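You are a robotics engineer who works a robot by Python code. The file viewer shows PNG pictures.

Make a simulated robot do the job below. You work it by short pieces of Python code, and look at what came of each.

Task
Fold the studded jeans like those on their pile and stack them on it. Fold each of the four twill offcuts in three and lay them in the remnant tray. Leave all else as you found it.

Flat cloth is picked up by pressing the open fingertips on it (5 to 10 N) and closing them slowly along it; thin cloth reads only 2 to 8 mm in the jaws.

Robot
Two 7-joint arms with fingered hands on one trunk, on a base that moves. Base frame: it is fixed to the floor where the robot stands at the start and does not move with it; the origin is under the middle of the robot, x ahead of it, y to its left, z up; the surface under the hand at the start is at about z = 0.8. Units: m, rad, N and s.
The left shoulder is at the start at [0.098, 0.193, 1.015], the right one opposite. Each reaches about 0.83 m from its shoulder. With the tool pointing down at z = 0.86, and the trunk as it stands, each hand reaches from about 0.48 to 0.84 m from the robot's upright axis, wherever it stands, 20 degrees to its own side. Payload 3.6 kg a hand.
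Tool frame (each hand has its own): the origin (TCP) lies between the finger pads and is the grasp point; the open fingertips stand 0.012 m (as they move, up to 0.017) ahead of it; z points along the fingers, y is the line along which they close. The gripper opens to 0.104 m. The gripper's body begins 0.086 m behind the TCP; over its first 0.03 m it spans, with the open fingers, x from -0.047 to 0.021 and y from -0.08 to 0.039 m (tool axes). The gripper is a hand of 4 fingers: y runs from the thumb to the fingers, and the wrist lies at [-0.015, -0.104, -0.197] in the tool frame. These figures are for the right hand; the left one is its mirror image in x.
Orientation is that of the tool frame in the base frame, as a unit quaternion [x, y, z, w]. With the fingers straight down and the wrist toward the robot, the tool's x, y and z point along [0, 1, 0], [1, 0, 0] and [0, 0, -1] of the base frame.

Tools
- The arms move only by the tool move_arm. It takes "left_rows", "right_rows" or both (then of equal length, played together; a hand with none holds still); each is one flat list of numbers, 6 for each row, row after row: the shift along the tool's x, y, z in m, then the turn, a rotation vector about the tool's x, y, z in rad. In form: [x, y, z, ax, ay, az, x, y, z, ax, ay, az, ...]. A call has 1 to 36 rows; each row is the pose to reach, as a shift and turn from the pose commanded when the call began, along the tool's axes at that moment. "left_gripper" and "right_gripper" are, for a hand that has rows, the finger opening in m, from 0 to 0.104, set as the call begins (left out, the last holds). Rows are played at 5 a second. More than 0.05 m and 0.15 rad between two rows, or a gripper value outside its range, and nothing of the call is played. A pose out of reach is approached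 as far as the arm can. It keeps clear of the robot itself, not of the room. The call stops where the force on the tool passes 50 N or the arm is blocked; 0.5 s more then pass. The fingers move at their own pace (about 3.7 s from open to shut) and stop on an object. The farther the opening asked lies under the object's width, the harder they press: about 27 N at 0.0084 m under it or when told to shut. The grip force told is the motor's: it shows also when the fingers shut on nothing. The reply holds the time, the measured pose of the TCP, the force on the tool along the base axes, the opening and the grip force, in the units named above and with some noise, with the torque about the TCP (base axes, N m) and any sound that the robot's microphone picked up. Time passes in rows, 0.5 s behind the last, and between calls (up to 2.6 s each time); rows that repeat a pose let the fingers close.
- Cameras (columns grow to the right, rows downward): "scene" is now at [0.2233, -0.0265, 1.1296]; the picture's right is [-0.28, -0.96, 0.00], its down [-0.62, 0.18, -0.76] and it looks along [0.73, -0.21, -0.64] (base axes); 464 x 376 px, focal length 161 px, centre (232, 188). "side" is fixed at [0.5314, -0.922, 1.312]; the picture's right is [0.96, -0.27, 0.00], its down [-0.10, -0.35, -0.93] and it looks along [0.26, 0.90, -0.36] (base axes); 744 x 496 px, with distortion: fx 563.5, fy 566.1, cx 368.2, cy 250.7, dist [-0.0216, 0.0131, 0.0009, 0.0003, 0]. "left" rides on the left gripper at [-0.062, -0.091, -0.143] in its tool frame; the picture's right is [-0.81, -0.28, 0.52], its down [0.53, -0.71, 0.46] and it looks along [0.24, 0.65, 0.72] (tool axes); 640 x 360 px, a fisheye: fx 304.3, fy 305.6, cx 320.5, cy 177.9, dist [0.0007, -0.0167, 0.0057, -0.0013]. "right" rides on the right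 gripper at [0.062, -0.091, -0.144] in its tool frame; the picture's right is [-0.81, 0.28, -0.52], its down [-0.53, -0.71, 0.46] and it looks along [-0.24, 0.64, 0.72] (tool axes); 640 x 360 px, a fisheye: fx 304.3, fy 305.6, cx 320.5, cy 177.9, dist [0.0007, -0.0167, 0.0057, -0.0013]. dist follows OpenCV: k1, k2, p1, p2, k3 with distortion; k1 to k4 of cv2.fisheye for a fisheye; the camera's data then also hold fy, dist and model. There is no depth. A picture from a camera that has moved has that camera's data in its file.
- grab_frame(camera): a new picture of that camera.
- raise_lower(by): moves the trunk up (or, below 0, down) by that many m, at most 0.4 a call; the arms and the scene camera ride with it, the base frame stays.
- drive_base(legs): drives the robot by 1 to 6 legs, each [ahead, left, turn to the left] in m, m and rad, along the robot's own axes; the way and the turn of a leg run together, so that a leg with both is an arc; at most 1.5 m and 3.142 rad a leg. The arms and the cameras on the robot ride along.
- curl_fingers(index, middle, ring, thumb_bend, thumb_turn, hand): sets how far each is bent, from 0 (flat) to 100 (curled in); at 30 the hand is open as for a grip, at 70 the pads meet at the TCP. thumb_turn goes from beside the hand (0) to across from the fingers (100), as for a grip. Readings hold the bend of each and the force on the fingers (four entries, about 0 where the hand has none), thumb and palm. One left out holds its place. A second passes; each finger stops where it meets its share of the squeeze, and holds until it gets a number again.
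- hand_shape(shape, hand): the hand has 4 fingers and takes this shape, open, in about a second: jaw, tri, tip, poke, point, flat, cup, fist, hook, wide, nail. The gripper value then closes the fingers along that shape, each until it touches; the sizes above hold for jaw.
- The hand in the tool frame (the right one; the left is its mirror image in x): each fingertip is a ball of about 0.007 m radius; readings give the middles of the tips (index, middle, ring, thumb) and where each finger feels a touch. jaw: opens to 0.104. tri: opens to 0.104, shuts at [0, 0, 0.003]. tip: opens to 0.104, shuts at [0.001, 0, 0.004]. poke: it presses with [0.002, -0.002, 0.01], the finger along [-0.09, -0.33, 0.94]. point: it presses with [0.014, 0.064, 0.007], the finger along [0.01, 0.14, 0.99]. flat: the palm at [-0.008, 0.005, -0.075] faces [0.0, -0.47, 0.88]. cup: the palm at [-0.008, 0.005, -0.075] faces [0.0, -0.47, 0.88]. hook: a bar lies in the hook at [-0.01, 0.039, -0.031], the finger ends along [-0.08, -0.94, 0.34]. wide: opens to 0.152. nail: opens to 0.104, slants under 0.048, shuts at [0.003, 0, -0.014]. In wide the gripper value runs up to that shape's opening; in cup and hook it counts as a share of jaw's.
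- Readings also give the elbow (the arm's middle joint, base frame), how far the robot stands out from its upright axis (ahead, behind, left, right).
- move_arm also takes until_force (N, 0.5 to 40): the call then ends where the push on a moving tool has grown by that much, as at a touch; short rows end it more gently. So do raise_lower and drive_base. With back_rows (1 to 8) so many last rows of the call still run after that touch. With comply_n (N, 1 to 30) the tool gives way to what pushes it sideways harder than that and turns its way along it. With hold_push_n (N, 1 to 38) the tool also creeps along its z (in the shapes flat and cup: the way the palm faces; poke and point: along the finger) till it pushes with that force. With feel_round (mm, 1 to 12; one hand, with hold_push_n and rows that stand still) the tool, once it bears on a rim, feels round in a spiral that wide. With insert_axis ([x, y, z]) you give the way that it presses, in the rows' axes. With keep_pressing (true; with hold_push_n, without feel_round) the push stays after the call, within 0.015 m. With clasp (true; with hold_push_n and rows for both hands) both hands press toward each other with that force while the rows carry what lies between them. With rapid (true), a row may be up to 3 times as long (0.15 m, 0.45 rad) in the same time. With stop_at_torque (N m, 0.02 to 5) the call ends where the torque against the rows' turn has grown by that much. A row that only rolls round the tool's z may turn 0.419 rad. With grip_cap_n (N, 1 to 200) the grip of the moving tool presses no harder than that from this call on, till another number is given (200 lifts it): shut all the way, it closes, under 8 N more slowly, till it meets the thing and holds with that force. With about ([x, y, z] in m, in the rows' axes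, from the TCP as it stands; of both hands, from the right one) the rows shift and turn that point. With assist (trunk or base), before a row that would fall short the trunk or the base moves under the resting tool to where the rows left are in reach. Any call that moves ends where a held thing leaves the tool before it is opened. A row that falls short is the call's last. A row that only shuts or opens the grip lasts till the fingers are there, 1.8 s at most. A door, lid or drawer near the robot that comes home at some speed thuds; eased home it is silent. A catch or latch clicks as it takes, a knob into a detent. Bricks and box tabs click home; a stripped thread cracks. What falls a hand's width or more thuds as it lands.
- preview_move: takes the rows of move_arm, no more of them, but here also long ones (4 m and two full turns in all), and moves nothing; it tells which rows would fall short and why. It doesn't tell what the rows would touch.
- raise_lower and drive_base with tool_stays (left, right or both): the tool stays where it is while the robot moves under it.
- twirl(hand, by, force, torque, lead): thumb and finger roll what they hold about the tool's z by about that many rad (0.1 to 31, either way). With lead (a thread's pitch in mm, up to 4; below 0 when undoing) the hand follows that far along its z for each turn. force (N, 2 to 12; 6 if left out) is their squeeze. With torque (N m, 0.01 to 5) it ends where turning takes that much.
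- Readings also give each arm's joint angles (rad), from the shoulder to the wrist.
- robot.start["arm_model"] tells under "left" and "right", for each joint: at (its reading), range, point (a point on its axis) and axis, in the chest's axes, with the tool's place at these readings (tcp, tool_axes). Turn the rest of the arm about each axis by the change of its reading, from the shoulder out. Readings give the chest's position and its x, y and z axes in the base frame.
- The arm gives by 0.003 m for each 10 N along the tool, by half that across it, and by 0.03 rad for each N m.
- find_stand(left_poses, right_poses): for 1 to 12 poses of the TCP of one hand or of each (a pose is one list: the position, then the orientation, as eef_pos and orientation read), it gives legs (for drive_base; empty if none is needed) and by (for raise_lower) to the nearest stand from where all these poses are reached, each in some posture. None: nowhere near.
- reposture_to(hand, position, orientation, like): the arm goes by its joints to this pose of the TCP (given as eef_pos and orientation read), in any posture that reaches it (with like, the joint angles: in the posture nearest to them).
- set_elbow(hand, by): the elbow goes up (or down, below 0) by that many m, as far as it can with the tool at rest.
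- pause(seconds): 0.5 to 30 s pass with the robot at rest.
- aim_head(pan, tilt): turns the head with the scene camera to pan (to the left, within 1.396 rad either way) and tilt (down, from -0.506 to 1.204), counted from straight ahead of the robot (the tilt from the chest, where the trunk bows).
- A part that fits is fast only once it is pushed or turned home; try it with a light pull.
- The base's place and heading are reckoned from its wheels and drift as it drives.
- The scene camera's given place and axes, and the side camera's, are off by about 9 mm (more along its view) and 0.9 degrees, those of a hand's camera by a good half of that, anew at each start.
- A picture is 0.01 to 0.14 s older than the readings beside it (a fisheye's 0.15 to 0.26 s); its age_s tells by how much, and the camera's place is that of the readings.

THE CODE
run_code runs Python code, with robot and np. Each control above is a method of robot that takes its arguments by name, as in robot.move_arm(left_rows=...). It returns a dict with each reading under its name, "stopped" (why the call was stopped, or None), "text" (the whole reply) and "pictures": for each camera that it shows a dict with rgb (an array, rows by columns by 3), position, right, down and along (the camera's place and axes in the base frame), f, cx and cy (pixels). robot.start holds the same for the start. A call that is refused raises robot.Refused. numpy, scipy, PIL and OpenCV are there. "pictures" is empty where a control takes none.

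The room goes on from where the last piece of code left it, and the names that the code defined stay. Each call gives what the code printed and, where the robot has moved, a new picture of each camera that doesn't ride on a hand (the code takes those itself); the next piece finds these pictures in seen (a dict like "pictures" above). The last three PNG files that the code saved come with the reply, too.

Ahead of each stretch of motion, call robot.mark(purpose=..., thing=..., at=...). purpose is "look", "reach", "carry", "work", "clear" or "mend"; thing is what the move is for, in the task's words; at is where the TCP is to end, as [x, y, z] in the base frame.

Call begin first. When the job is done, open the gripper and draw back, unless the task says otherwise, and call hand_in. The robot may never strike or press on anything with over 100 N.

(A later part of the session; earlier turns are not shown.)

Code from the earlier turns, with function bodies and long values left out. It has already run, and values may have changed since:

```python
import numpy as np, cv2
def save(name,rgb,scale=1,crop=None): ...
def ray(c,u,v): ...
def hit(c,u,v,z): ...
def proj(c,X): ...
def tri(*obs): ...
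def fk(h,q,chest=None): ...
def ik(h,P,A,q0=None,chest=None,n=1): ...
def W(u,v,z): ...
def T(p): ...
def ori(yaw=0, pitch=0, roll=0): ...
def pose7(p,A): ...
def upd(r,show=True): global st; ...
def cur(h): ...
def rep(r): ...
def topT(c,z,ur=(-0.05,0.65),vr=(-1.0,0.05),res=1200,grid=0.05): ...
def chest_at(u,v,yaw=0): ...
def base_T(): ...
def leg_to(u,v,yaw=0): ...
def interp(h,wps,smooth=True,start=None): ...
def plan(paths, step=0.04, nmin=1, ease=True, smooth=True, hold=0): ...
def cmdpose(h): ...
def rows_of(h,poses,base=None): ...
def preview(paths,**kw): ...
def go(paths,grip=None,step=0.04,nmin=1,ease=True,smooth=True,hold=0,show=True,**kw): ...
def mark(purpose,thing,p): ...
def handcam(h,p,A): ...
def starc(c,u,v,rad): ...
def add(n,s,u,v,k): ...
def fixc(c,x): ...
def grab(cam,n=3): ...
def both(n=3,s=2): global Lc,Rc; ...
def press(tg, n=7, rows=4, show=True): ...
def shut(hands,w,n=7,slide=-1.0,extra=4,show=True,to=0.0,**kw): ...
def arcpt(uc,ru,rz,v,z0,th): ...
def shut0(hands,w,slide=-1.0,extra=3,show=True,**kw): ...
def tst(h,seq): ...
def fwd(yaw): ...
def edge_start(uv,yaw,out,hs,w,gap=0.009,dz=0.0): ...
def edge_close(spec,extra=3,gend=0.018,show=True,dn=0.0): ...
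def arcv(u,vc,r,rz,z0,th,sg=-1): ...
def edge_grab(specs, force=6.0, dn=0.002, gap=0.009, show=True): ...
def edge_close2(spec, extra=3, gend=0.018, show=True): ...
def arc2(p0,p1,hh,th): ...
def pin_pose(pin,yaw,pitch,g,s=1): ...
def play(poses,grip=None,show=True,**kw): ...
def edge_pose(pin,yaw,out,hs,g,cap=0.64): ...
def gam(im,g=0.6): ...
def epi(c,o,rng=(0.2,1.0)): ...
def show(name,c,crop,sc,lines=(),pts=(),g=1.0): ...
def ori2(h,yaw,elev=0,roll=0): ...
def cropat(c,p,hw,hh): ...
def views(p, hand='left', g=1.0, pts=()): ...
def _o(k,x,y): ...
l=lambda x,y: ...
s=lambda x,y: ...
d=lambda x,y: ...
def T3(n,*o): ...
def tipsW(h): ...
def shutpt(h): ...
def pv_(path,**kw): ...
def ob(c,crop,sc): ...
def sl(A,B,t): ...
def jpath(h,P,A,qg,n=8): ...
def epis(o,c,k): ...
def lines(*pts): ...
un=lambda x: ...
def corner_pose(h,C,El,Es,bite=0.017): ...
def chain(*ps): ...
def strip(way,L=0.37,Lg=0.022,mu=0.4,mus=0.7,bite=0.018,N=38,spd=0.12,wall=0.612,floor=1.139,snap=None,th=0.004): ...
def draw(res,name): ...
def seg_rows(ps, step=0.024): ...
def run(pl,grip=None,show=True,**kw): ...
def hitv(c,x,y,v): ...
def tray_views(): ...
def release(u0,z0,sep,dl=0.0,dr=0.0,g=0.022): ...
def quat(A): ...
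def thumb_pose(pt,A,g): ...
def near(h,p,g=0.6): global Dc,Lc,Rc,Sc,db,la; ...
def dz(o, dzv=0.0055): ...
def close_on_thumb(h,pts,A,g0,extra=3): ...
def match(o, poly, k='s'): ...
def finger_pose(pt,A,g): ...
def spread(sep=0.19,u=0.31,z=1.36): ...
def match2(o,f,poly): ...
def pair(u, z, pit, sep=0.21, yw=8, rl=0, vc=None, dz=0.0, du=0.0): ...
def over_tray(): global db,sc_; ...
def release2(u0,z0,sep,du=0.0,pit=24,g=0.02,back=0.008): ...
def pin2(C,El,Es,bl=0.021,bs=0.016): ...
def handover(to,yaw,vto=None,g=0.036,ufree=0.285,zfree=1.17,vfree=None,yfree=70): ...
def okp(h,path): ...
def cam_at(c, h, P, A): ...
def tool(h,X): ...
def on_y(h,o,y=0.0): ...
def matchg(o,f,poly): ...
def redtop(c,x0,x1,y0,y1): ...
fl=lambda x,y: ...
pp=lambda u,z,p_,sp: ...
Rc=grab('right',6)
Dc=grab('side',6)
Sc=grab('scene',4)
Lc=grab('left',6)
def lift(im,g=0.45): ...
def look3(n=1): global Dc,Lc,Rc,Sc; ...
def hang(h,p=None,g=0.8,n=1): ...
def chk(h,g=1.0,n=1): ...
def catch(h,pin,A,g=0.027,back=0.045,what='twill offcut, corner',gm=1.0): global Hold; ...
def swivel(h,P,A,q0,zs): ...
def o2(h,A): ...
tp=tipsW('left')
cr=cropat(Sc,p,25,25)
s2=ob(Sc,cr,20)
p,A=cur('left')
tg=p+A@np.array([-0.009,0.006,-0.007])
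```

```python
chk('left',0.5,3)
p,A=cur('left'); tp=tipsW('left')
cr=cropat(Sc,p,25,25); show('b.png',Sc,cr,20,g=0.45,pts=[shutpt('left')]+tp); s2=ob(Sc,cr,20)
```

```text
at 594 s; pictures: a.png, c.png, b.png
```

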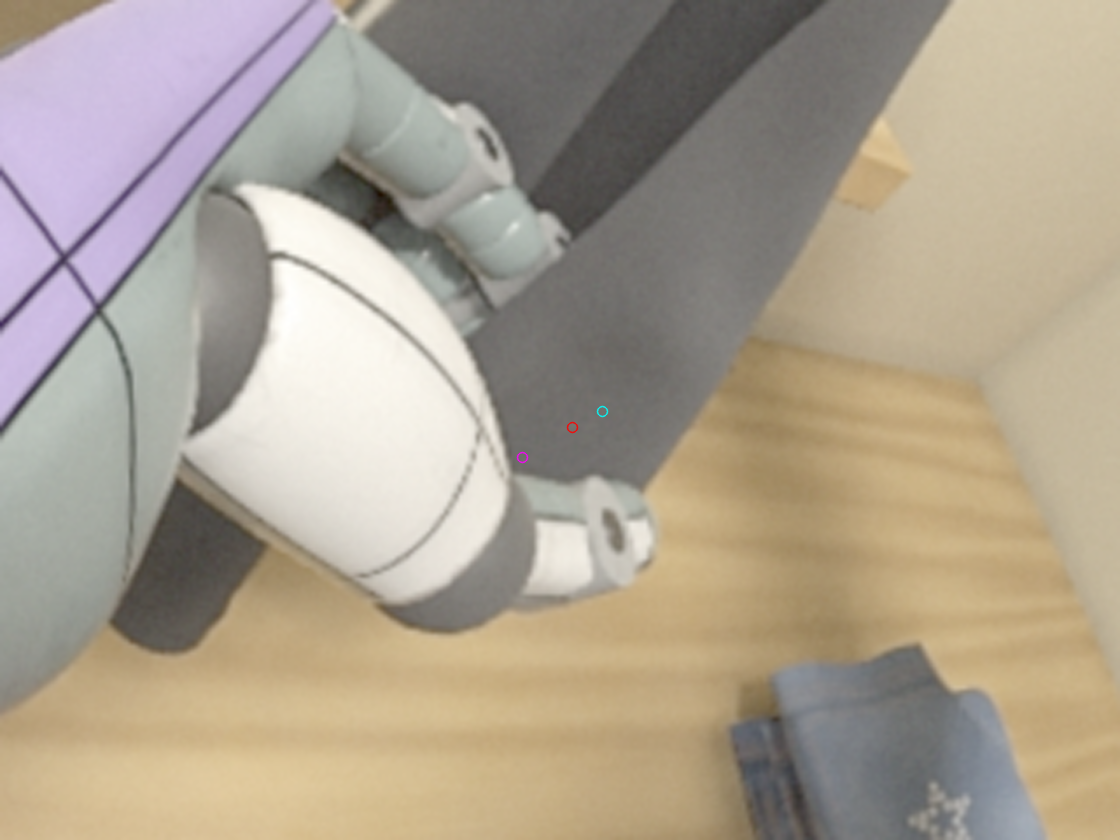

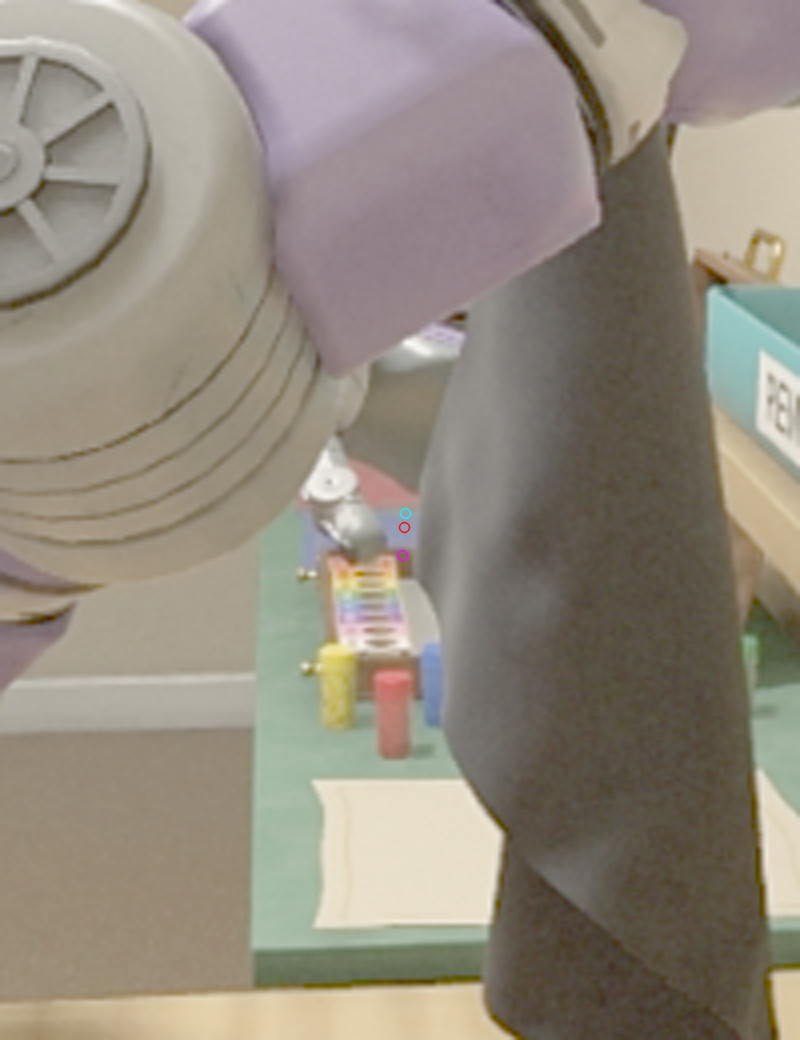

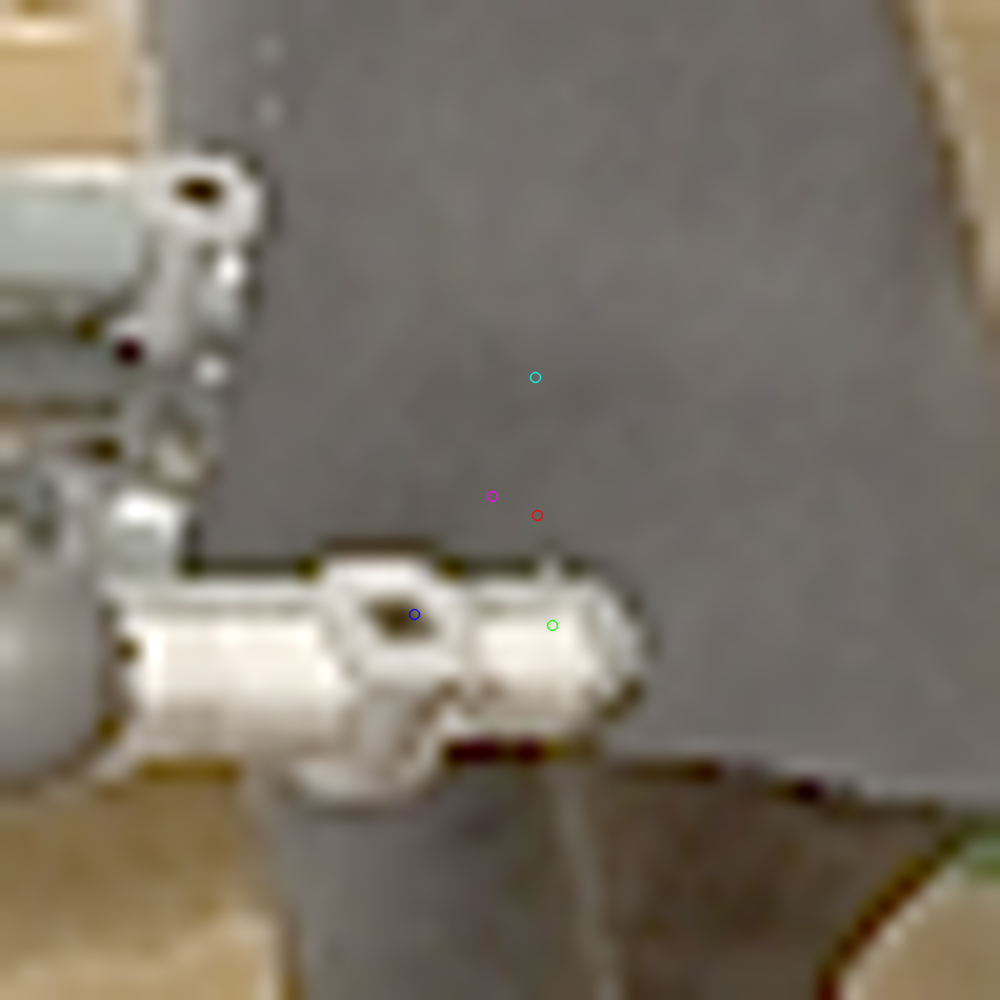

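```python
p,A=cur('left'); tg=p+A@np.array([0,0.001,-0.010])
mark('reach','black twill offcut, corner',tg)
run({'left':[(tg,A)]*7},grip={'left':0.0})
chk('left',0.5,3)
p,A=cur('left'); tp=tipsW('left')
cr=cropat(Sc,p,25,25); show('b.png',Sc,cr,20,g=0.45,pts=[shutpt('left')]+tp); s2=ob(Sc,cr,20)
```

```text
t 596.2 stopped: None
  left uvz [ 0.261 -0.392  1.15 ] F [-2.3, 3.1, 2.6] w 0.0 g 27.2 q [0.85, 0.45, -0.39, 2.35, 0.84, -1.25, 1.46] elb [ 0.03 -0.05  1.01]
  right uvz [ 0.329 -0.405  1.305] F [0.5, -0.3, -0.8] w 0.0 g 27.2 q [1.86, 0.35, -0.64, 1.03, 2.08, -1.73, -0.73] elb [ 0.17 -0.65  1.25]
   ['left_mean force: [-2.43, 3.16, 2.53]', 'right_mean force: [0.46, -0.33, -0.77]', "left joints allow a turn about the tool's z of: [0.698, -1.745]"]
at 597 s; pictures: scene, side, a.png, c.png, b.png
```

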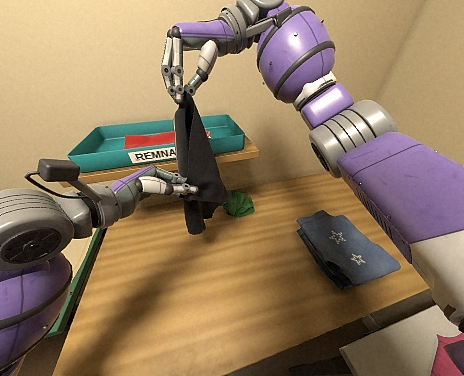

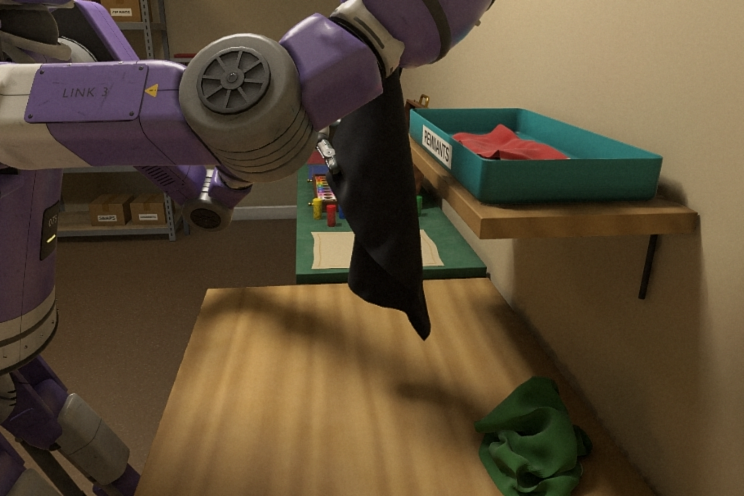

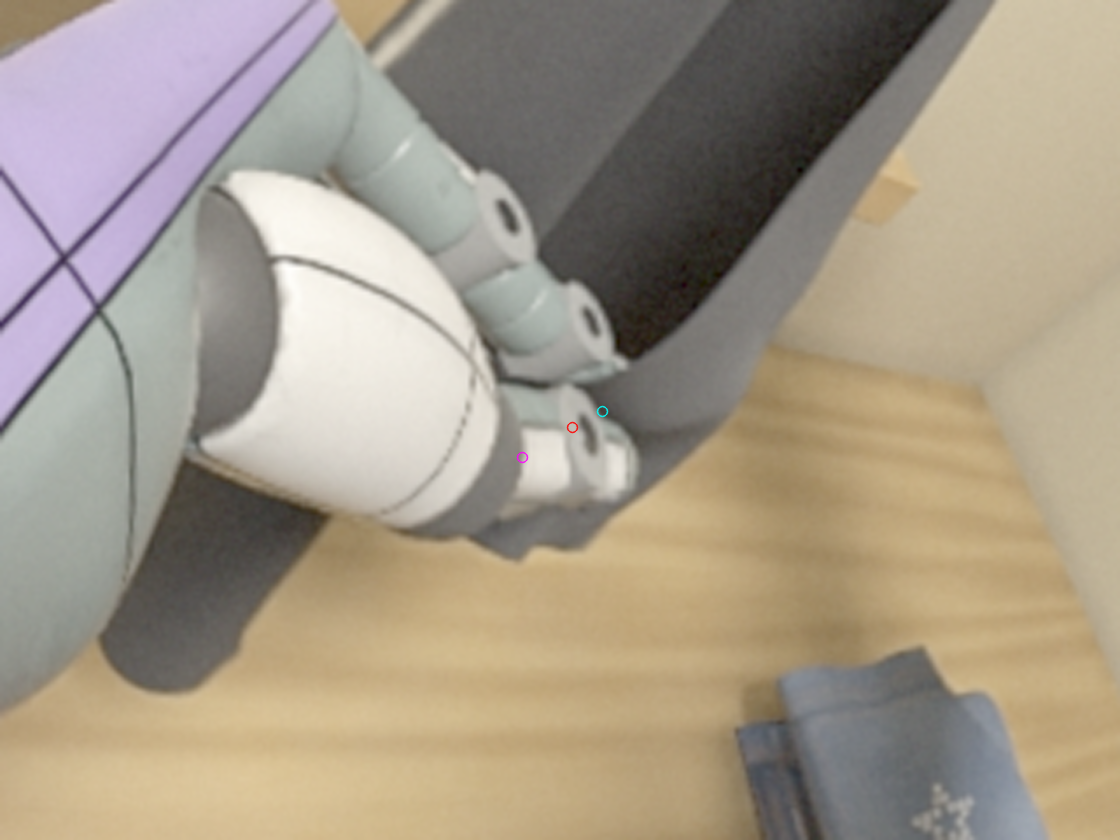

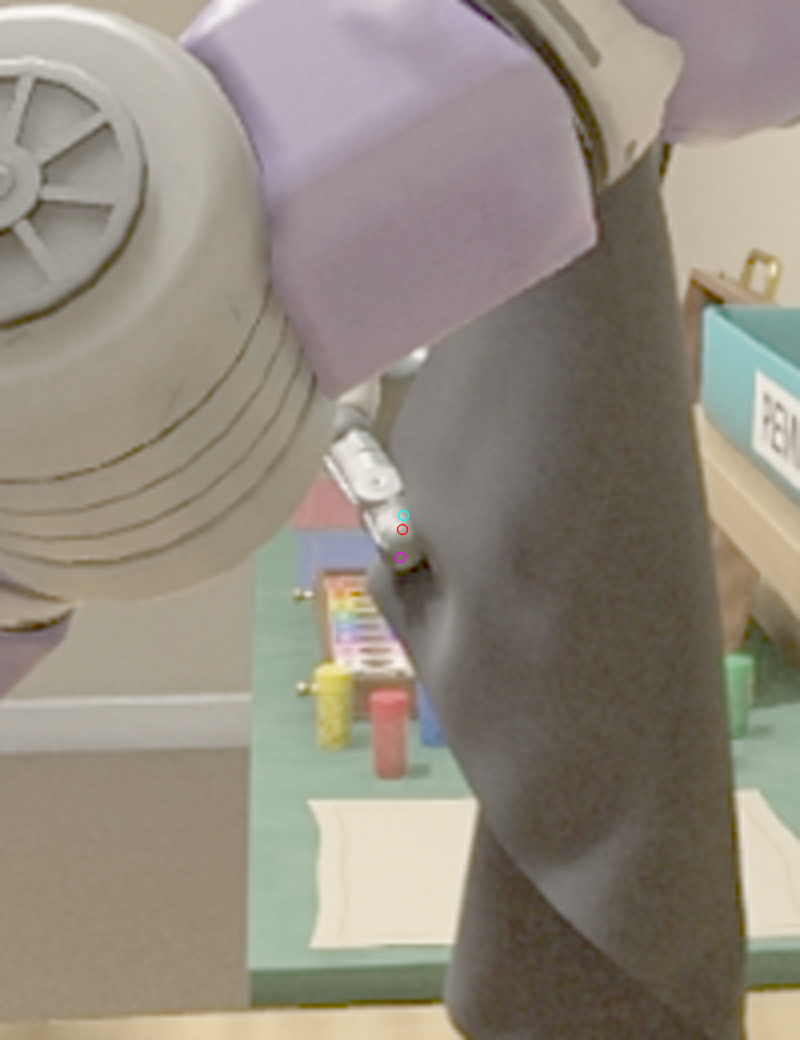

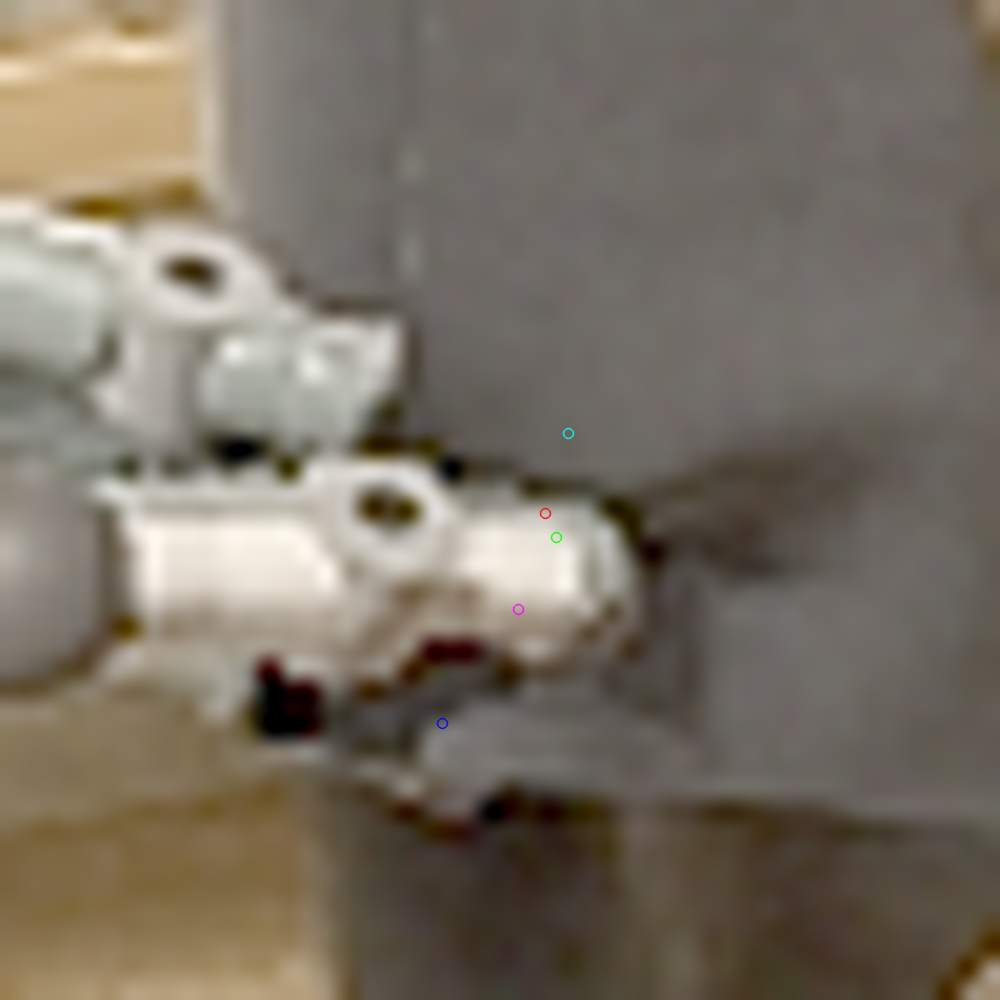

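```python
e=pair(0.31,1.36,35,0.19,14,12)
AL0=cur('left')[1]; AR0=cur('right')[1]
for ul in (0.29,0.305,0.322):
    mid={'left':(W(ul,-0.305,1.21),sl(AL0,e['left'][1],0.5)),'right':(W(0.305,-0.425,1.33),sl(AR0,e['right'][1],0.5))}
    path=chain(mid,e); n,t=pv_(path,step=0.035); print(ul,n,t)
    if 'every row' in t: break
pl=plan(path,step=0.035); print(np.round([np.linalg.norm(a[0]-b[0]) for a,b in zip(pl['left'],pl['right'])],3))
```

```text
0.29 14 every row is in reach
[0.17  0.168 0.167 0.166 0.167 0.168 0.17  0.172 0.174 0.175 0.178 0.182
 0.189 0.192]
at 598 s; pictures: scene, side
```

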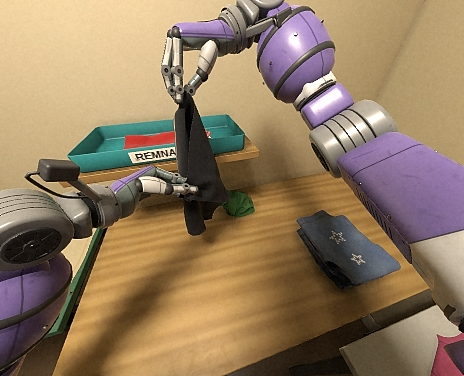

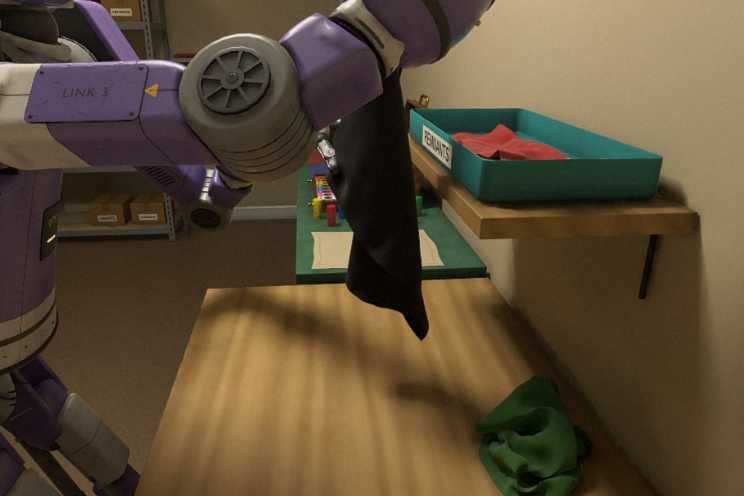

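```python
mark('work','black twill offcut, spread',e['right'][0]); go(path,step=0.035)
```

```text
t 601.6 stopped: None
  left uvz [ 0.308 -0.244  1.363] F [-1.5, 2.1, 0.2] w 0.0 g 26.9 q [1.7, 0.73, -0.4, 2.16, 1.04, -1.58, 0.78] elb [0.11 0.02 1.22]
  right uvz [ 0.308 -0.436  1.362] F [0.4, 0.3, -0.4] w 0.0 g 27.0 q [1.96, 0.77, -0.8, 2.17, 1.02, -1.44, 1.04] elb [ 0.11 -0.76  1.28]
   ["left joints allow a turn about the tool's z of: [3.491, -2.269]", "right joints allow a turn about the tool's z of: [2.094, -3.665]"]
  err left [-0.0006 -0.0002  0.0004] 0.004
  err right [ 0.     -0.     -0.0004] 0.007
at 602 s; pictures: scene, side
```

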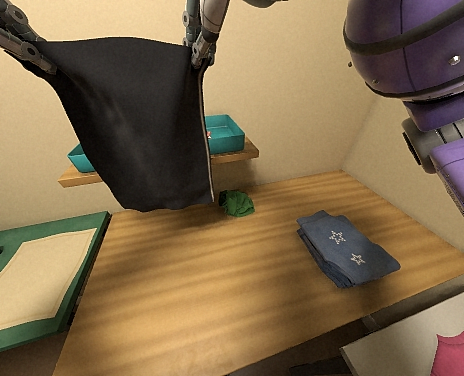

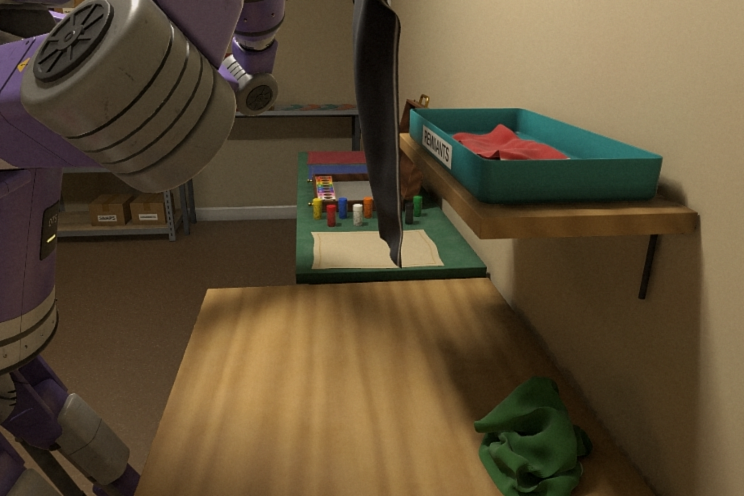

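```python
look3(2); save('a.png',gam(Lc['rgb'],0.55),2); save('b.png',gam(Rc['rgb'],0.55),2); show('c.png',Sc,(60,0,300,260),4,g=0.55)
```

```text
at 604 s; pictures: a.png, b.png, c.png
```

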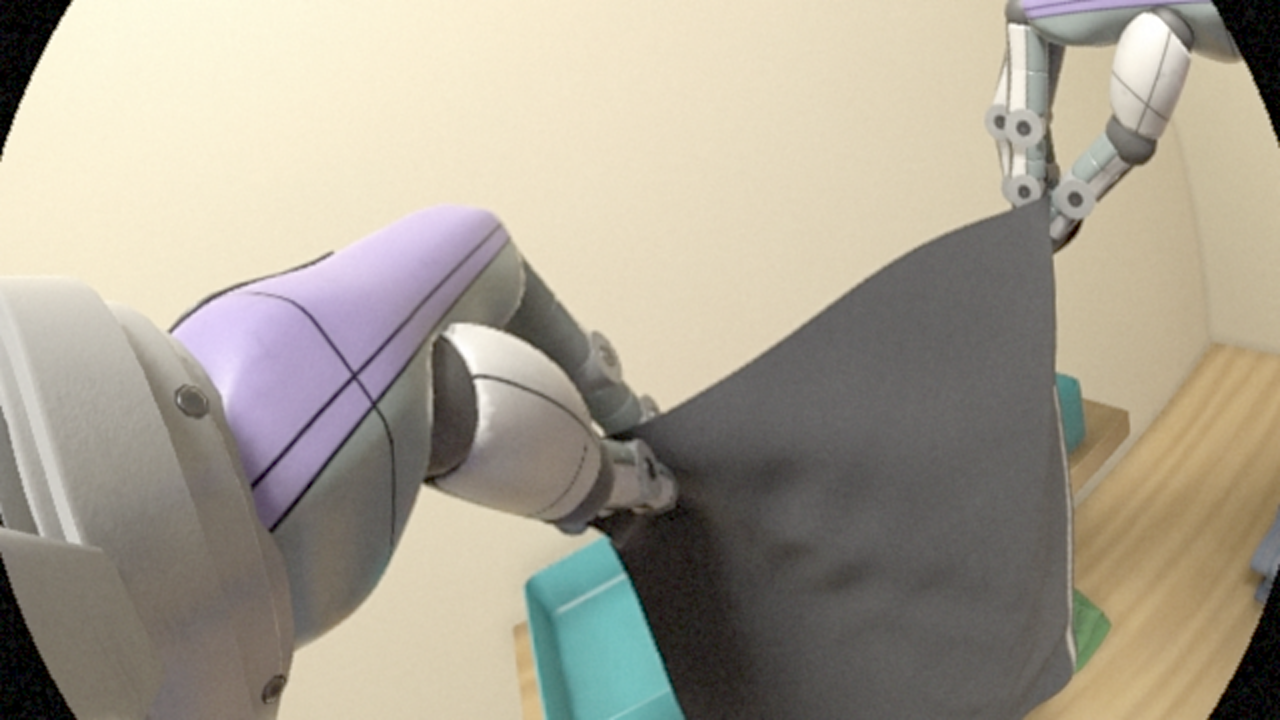

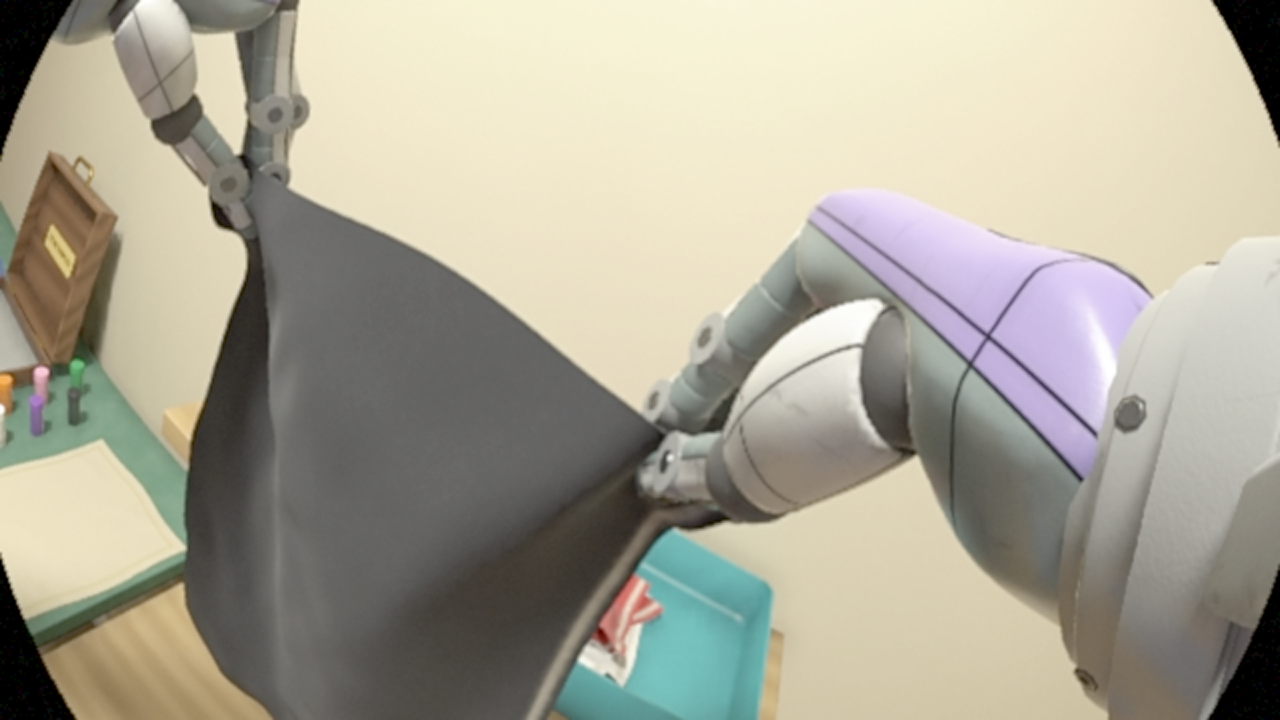

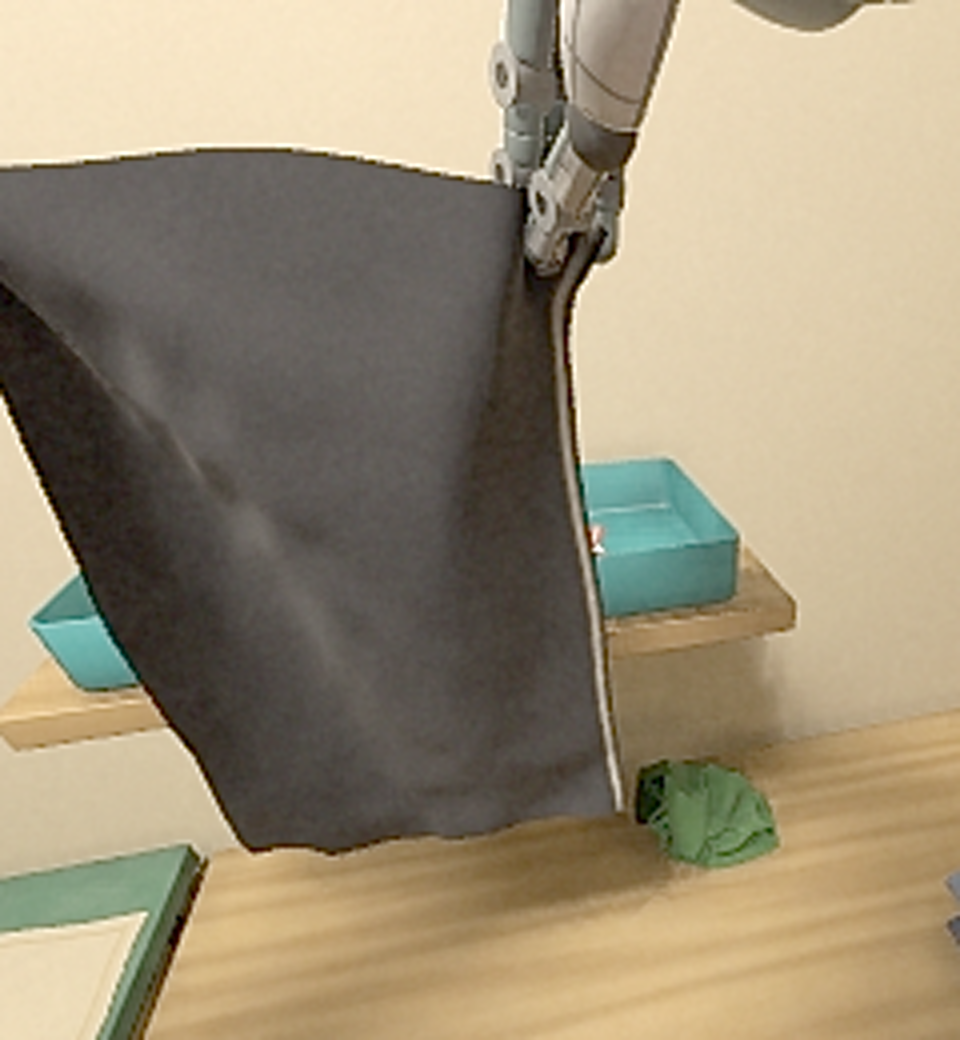

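```python
la=ob(Lc,(0,0),2); ra=ob(Rc,(0,0),2); sc4=ob(Sc,(60,0),4)
Rtop=[(255,170),(300,195),(360,225),(420,252),(480,288),(540,335),(600,385),(660,432)]
Ltop=[(640,427),(700,392),(780,344),(850,292),(920,246),(980,219),(1048,196)]
P=[matchg(sc4(*q),ra,Rtop) for q in ((0,166),(100,160),(200,150),(300,151),(400,168),(480,180))]
P2=[matchg(sc4(*q),la,Ltop) for q in ((0,166),(100,160),(200,150),(300,151),(400,168),(480,180))]
print(T(shutpt('left')).round(3),T(shutpt('right')).round(3))
show('a.png',Dc,(300,0,500,300),4,g=0.5); db=ob(Dc,(300,0),4)
```

```text
[ 0.316 -0.267  1.376] 0.0001 [307. 199.]
[ 0.316 -0.295  1.378] 0.0 [355. 222.]
[ 0.316 -0.326  1.38 ] 0.0001 [415. 250.]
[ 0.316 -0.357  1.38 ] 0.0001 [482. 290.]
[ 0.315 -0.388  1.376] 0.0001 [555. 348.]
[ 0.312 -0.415  1.372] 0.0001 [621. 402.]
[ 0.305 -0.271  1.376] 0.0 [704. 390.]
[ 0.303 -0.3    1.377] 0.0 [785. 340.]
[ 0.304 -0.329  1.379] 0.0 [855. 289.]
[ 0.307 -0.358  1.379] 0.0 [913. 251.]
[ 0.312 -0.388  1.376] 0.0 [962. 227.]
[ 0.31  -0.415  1.372] 0.0 [1009.  209.]
[ 0.309 -0.245  1.36 ] [ 0.31  -0.435  1.36 ]
at 604 s; pictures: a.png
```

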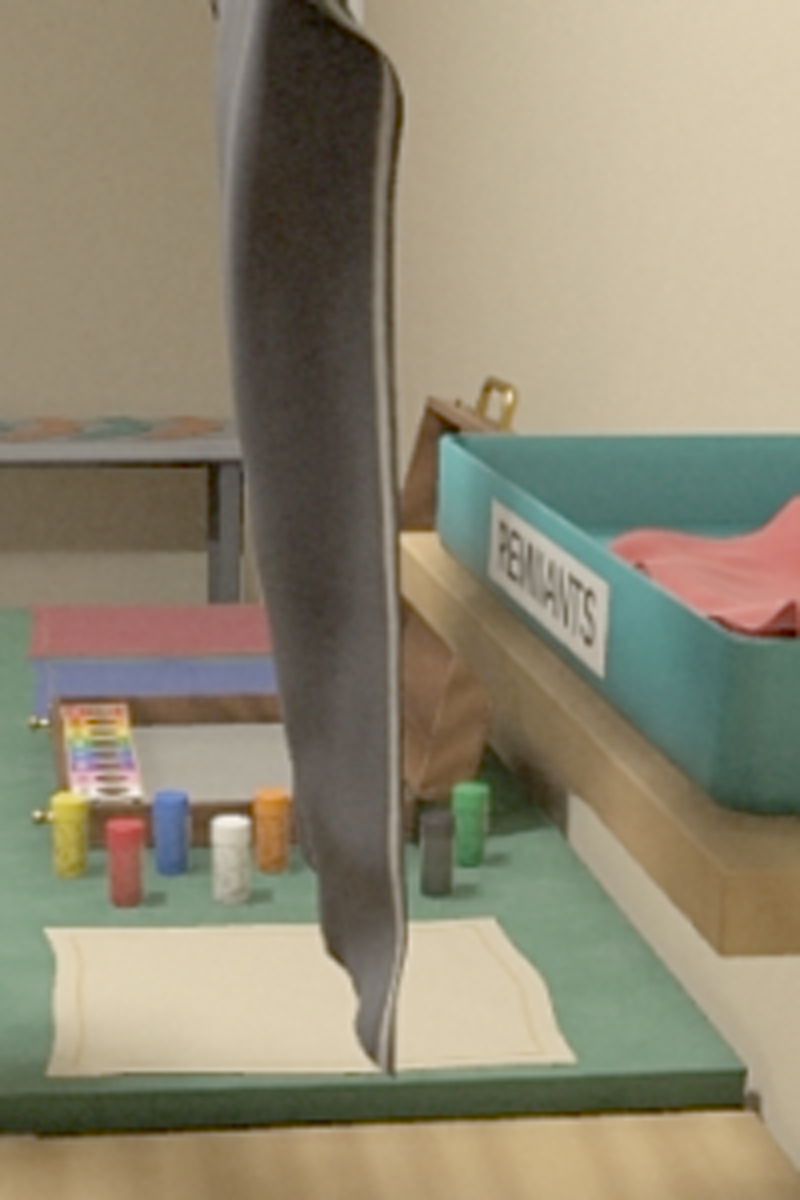

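```python
BR=T3('BR',sc4(622,812),db(390,1075))
print(T(hitv(sc4(250,850),0)) if False else '')
show('a.png',Dc,(420,90,620,190),7,g=0.7); db2=ob(Dc,(420,90),7)
show('b.png',Rc,(260,250,400,360),8,g=0.8)
```

```text
BR [ 0.337 -0.444  1.015] [0.0019, 0.0019]

at 604 s; pictures: a.png, b.png
```

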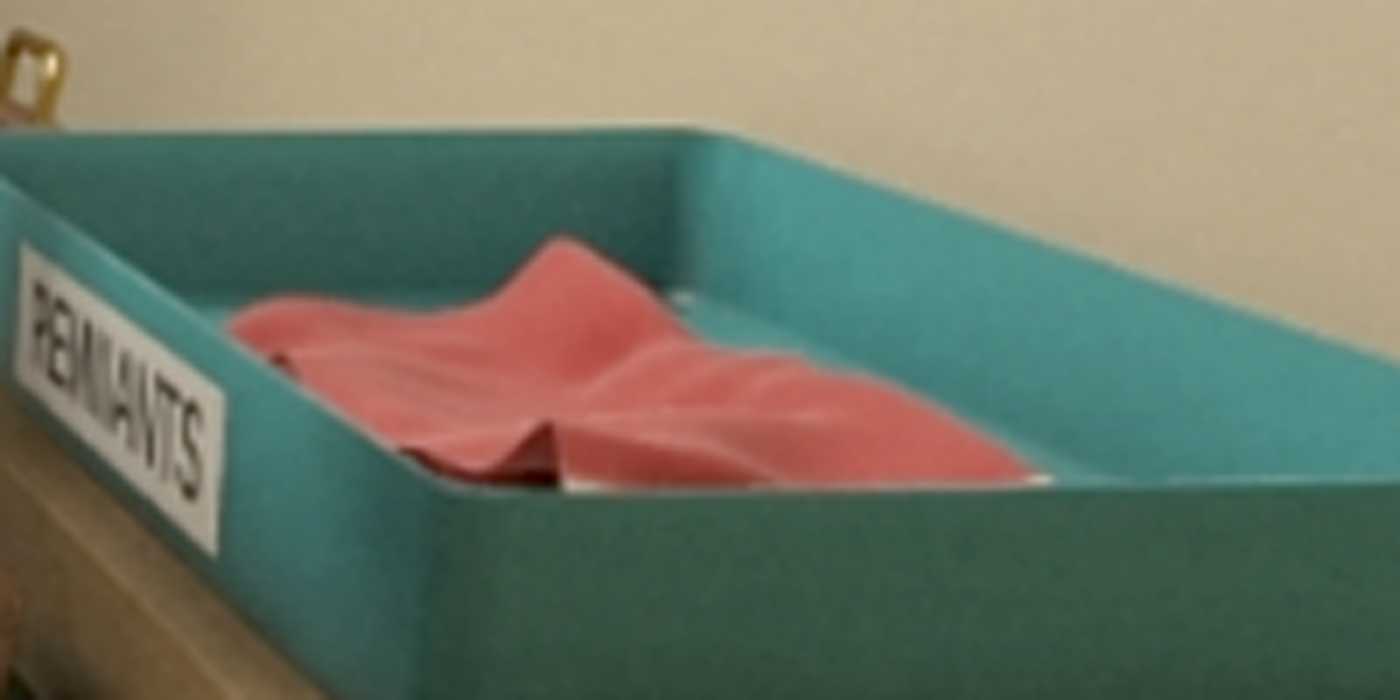

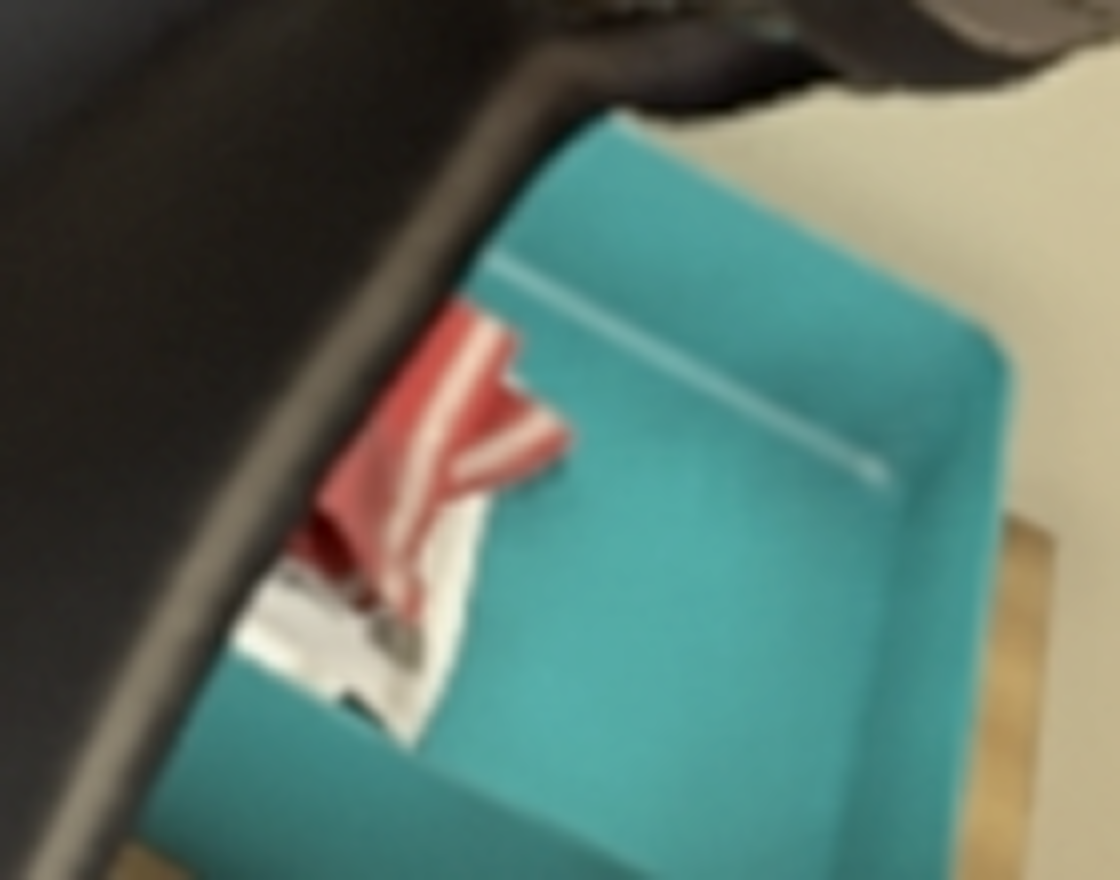

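```python
for q,v in (((560,238),-0.225),((300,297),-0.225),((450,310),-0.225),((548,425),-0.43),((760,352),-0.30),((900,385),-0.35),((650,410),-0.42)):
    print(q,T(hitv(*db2(*q),v)).round(3))
SEP=0.196
path=chain(pair(0.325,1.47,43,0.193,11,7),pair(0.37,1.56,48,0.195,9,3),pair(0.47,1.568,48,SEP),pair(0.535,1.545,46,SEP))
print(pv_(path,step=0.03))
```

```text
(560, 238) [ 0.542 -0.225  1.171]
(300, 297) [ 0.48  -0.225  1.158]
(450, 310) [ 0.517 -0.225  1.155]
(548, 425) [ 0.47  -0.43   1.169]
(760, 352) [ 0.563 -0.3    1.158]
(900, 385) [ 0.573 -0.35   1.159]
(650, 410) [ 0.493 -0.42   1.169]
(14, 'every row is in reach')
at 604 s; pictures: scene, side
```

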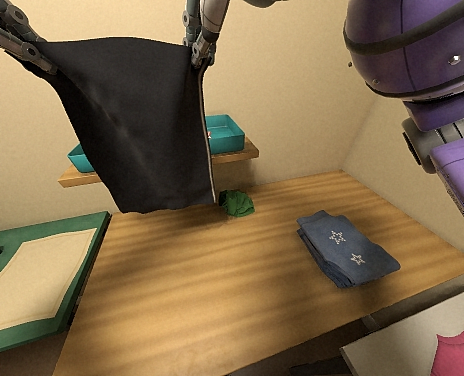

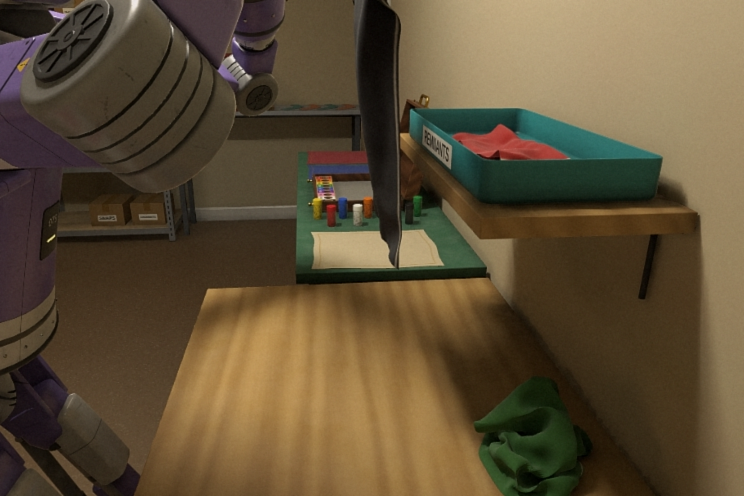

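```python
mark('carry','black twill offcut',path['right'][-1][0]); go(path,step=0.03)
```

```text
t 606.8 stopped: None
  left uvz [ 0.532 -0.242  1.548] F [-1.8, 2.5, 0.5] w 0.0 g 26.9 q [2.31, 0.21, -0.69, 0.78, 0.67, -1.1, 0.24] elb [ 0.15 -0.13  1.39]
  right uvz [ 0.533 -0.438  1.547] F [-0.6, 0.5, -0.1] w 0.0 g 27.3 q [2.4, 0.15, -0.96, 0.72, 0.79, -1.03, 0.41] elb [ 0.14 -0.59  1.41]
   ["left joints allow a turn about the tool's z of: [0.349, -0.873]", "right joints allow a turn about the tool's z of: [0.698, -0.349]"]
  err left [-0.0002 -0.0004  0.0003] 0.005
  err right [ 0.0009  0.0001 -0.0003] 0.005
at 607 s; pictures: scene, side
```

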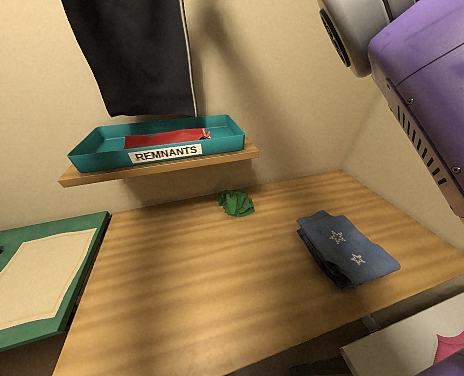

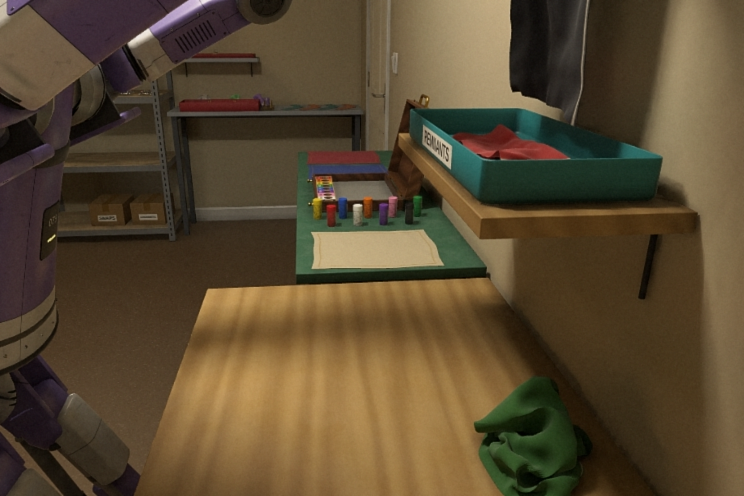

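```python
over_tray()
```

```text
[ 0.535 -0.242  1.545] [ 0.536 -0.438  1.545]
at 609 s; pictures: a.png, b.png, c.png
```

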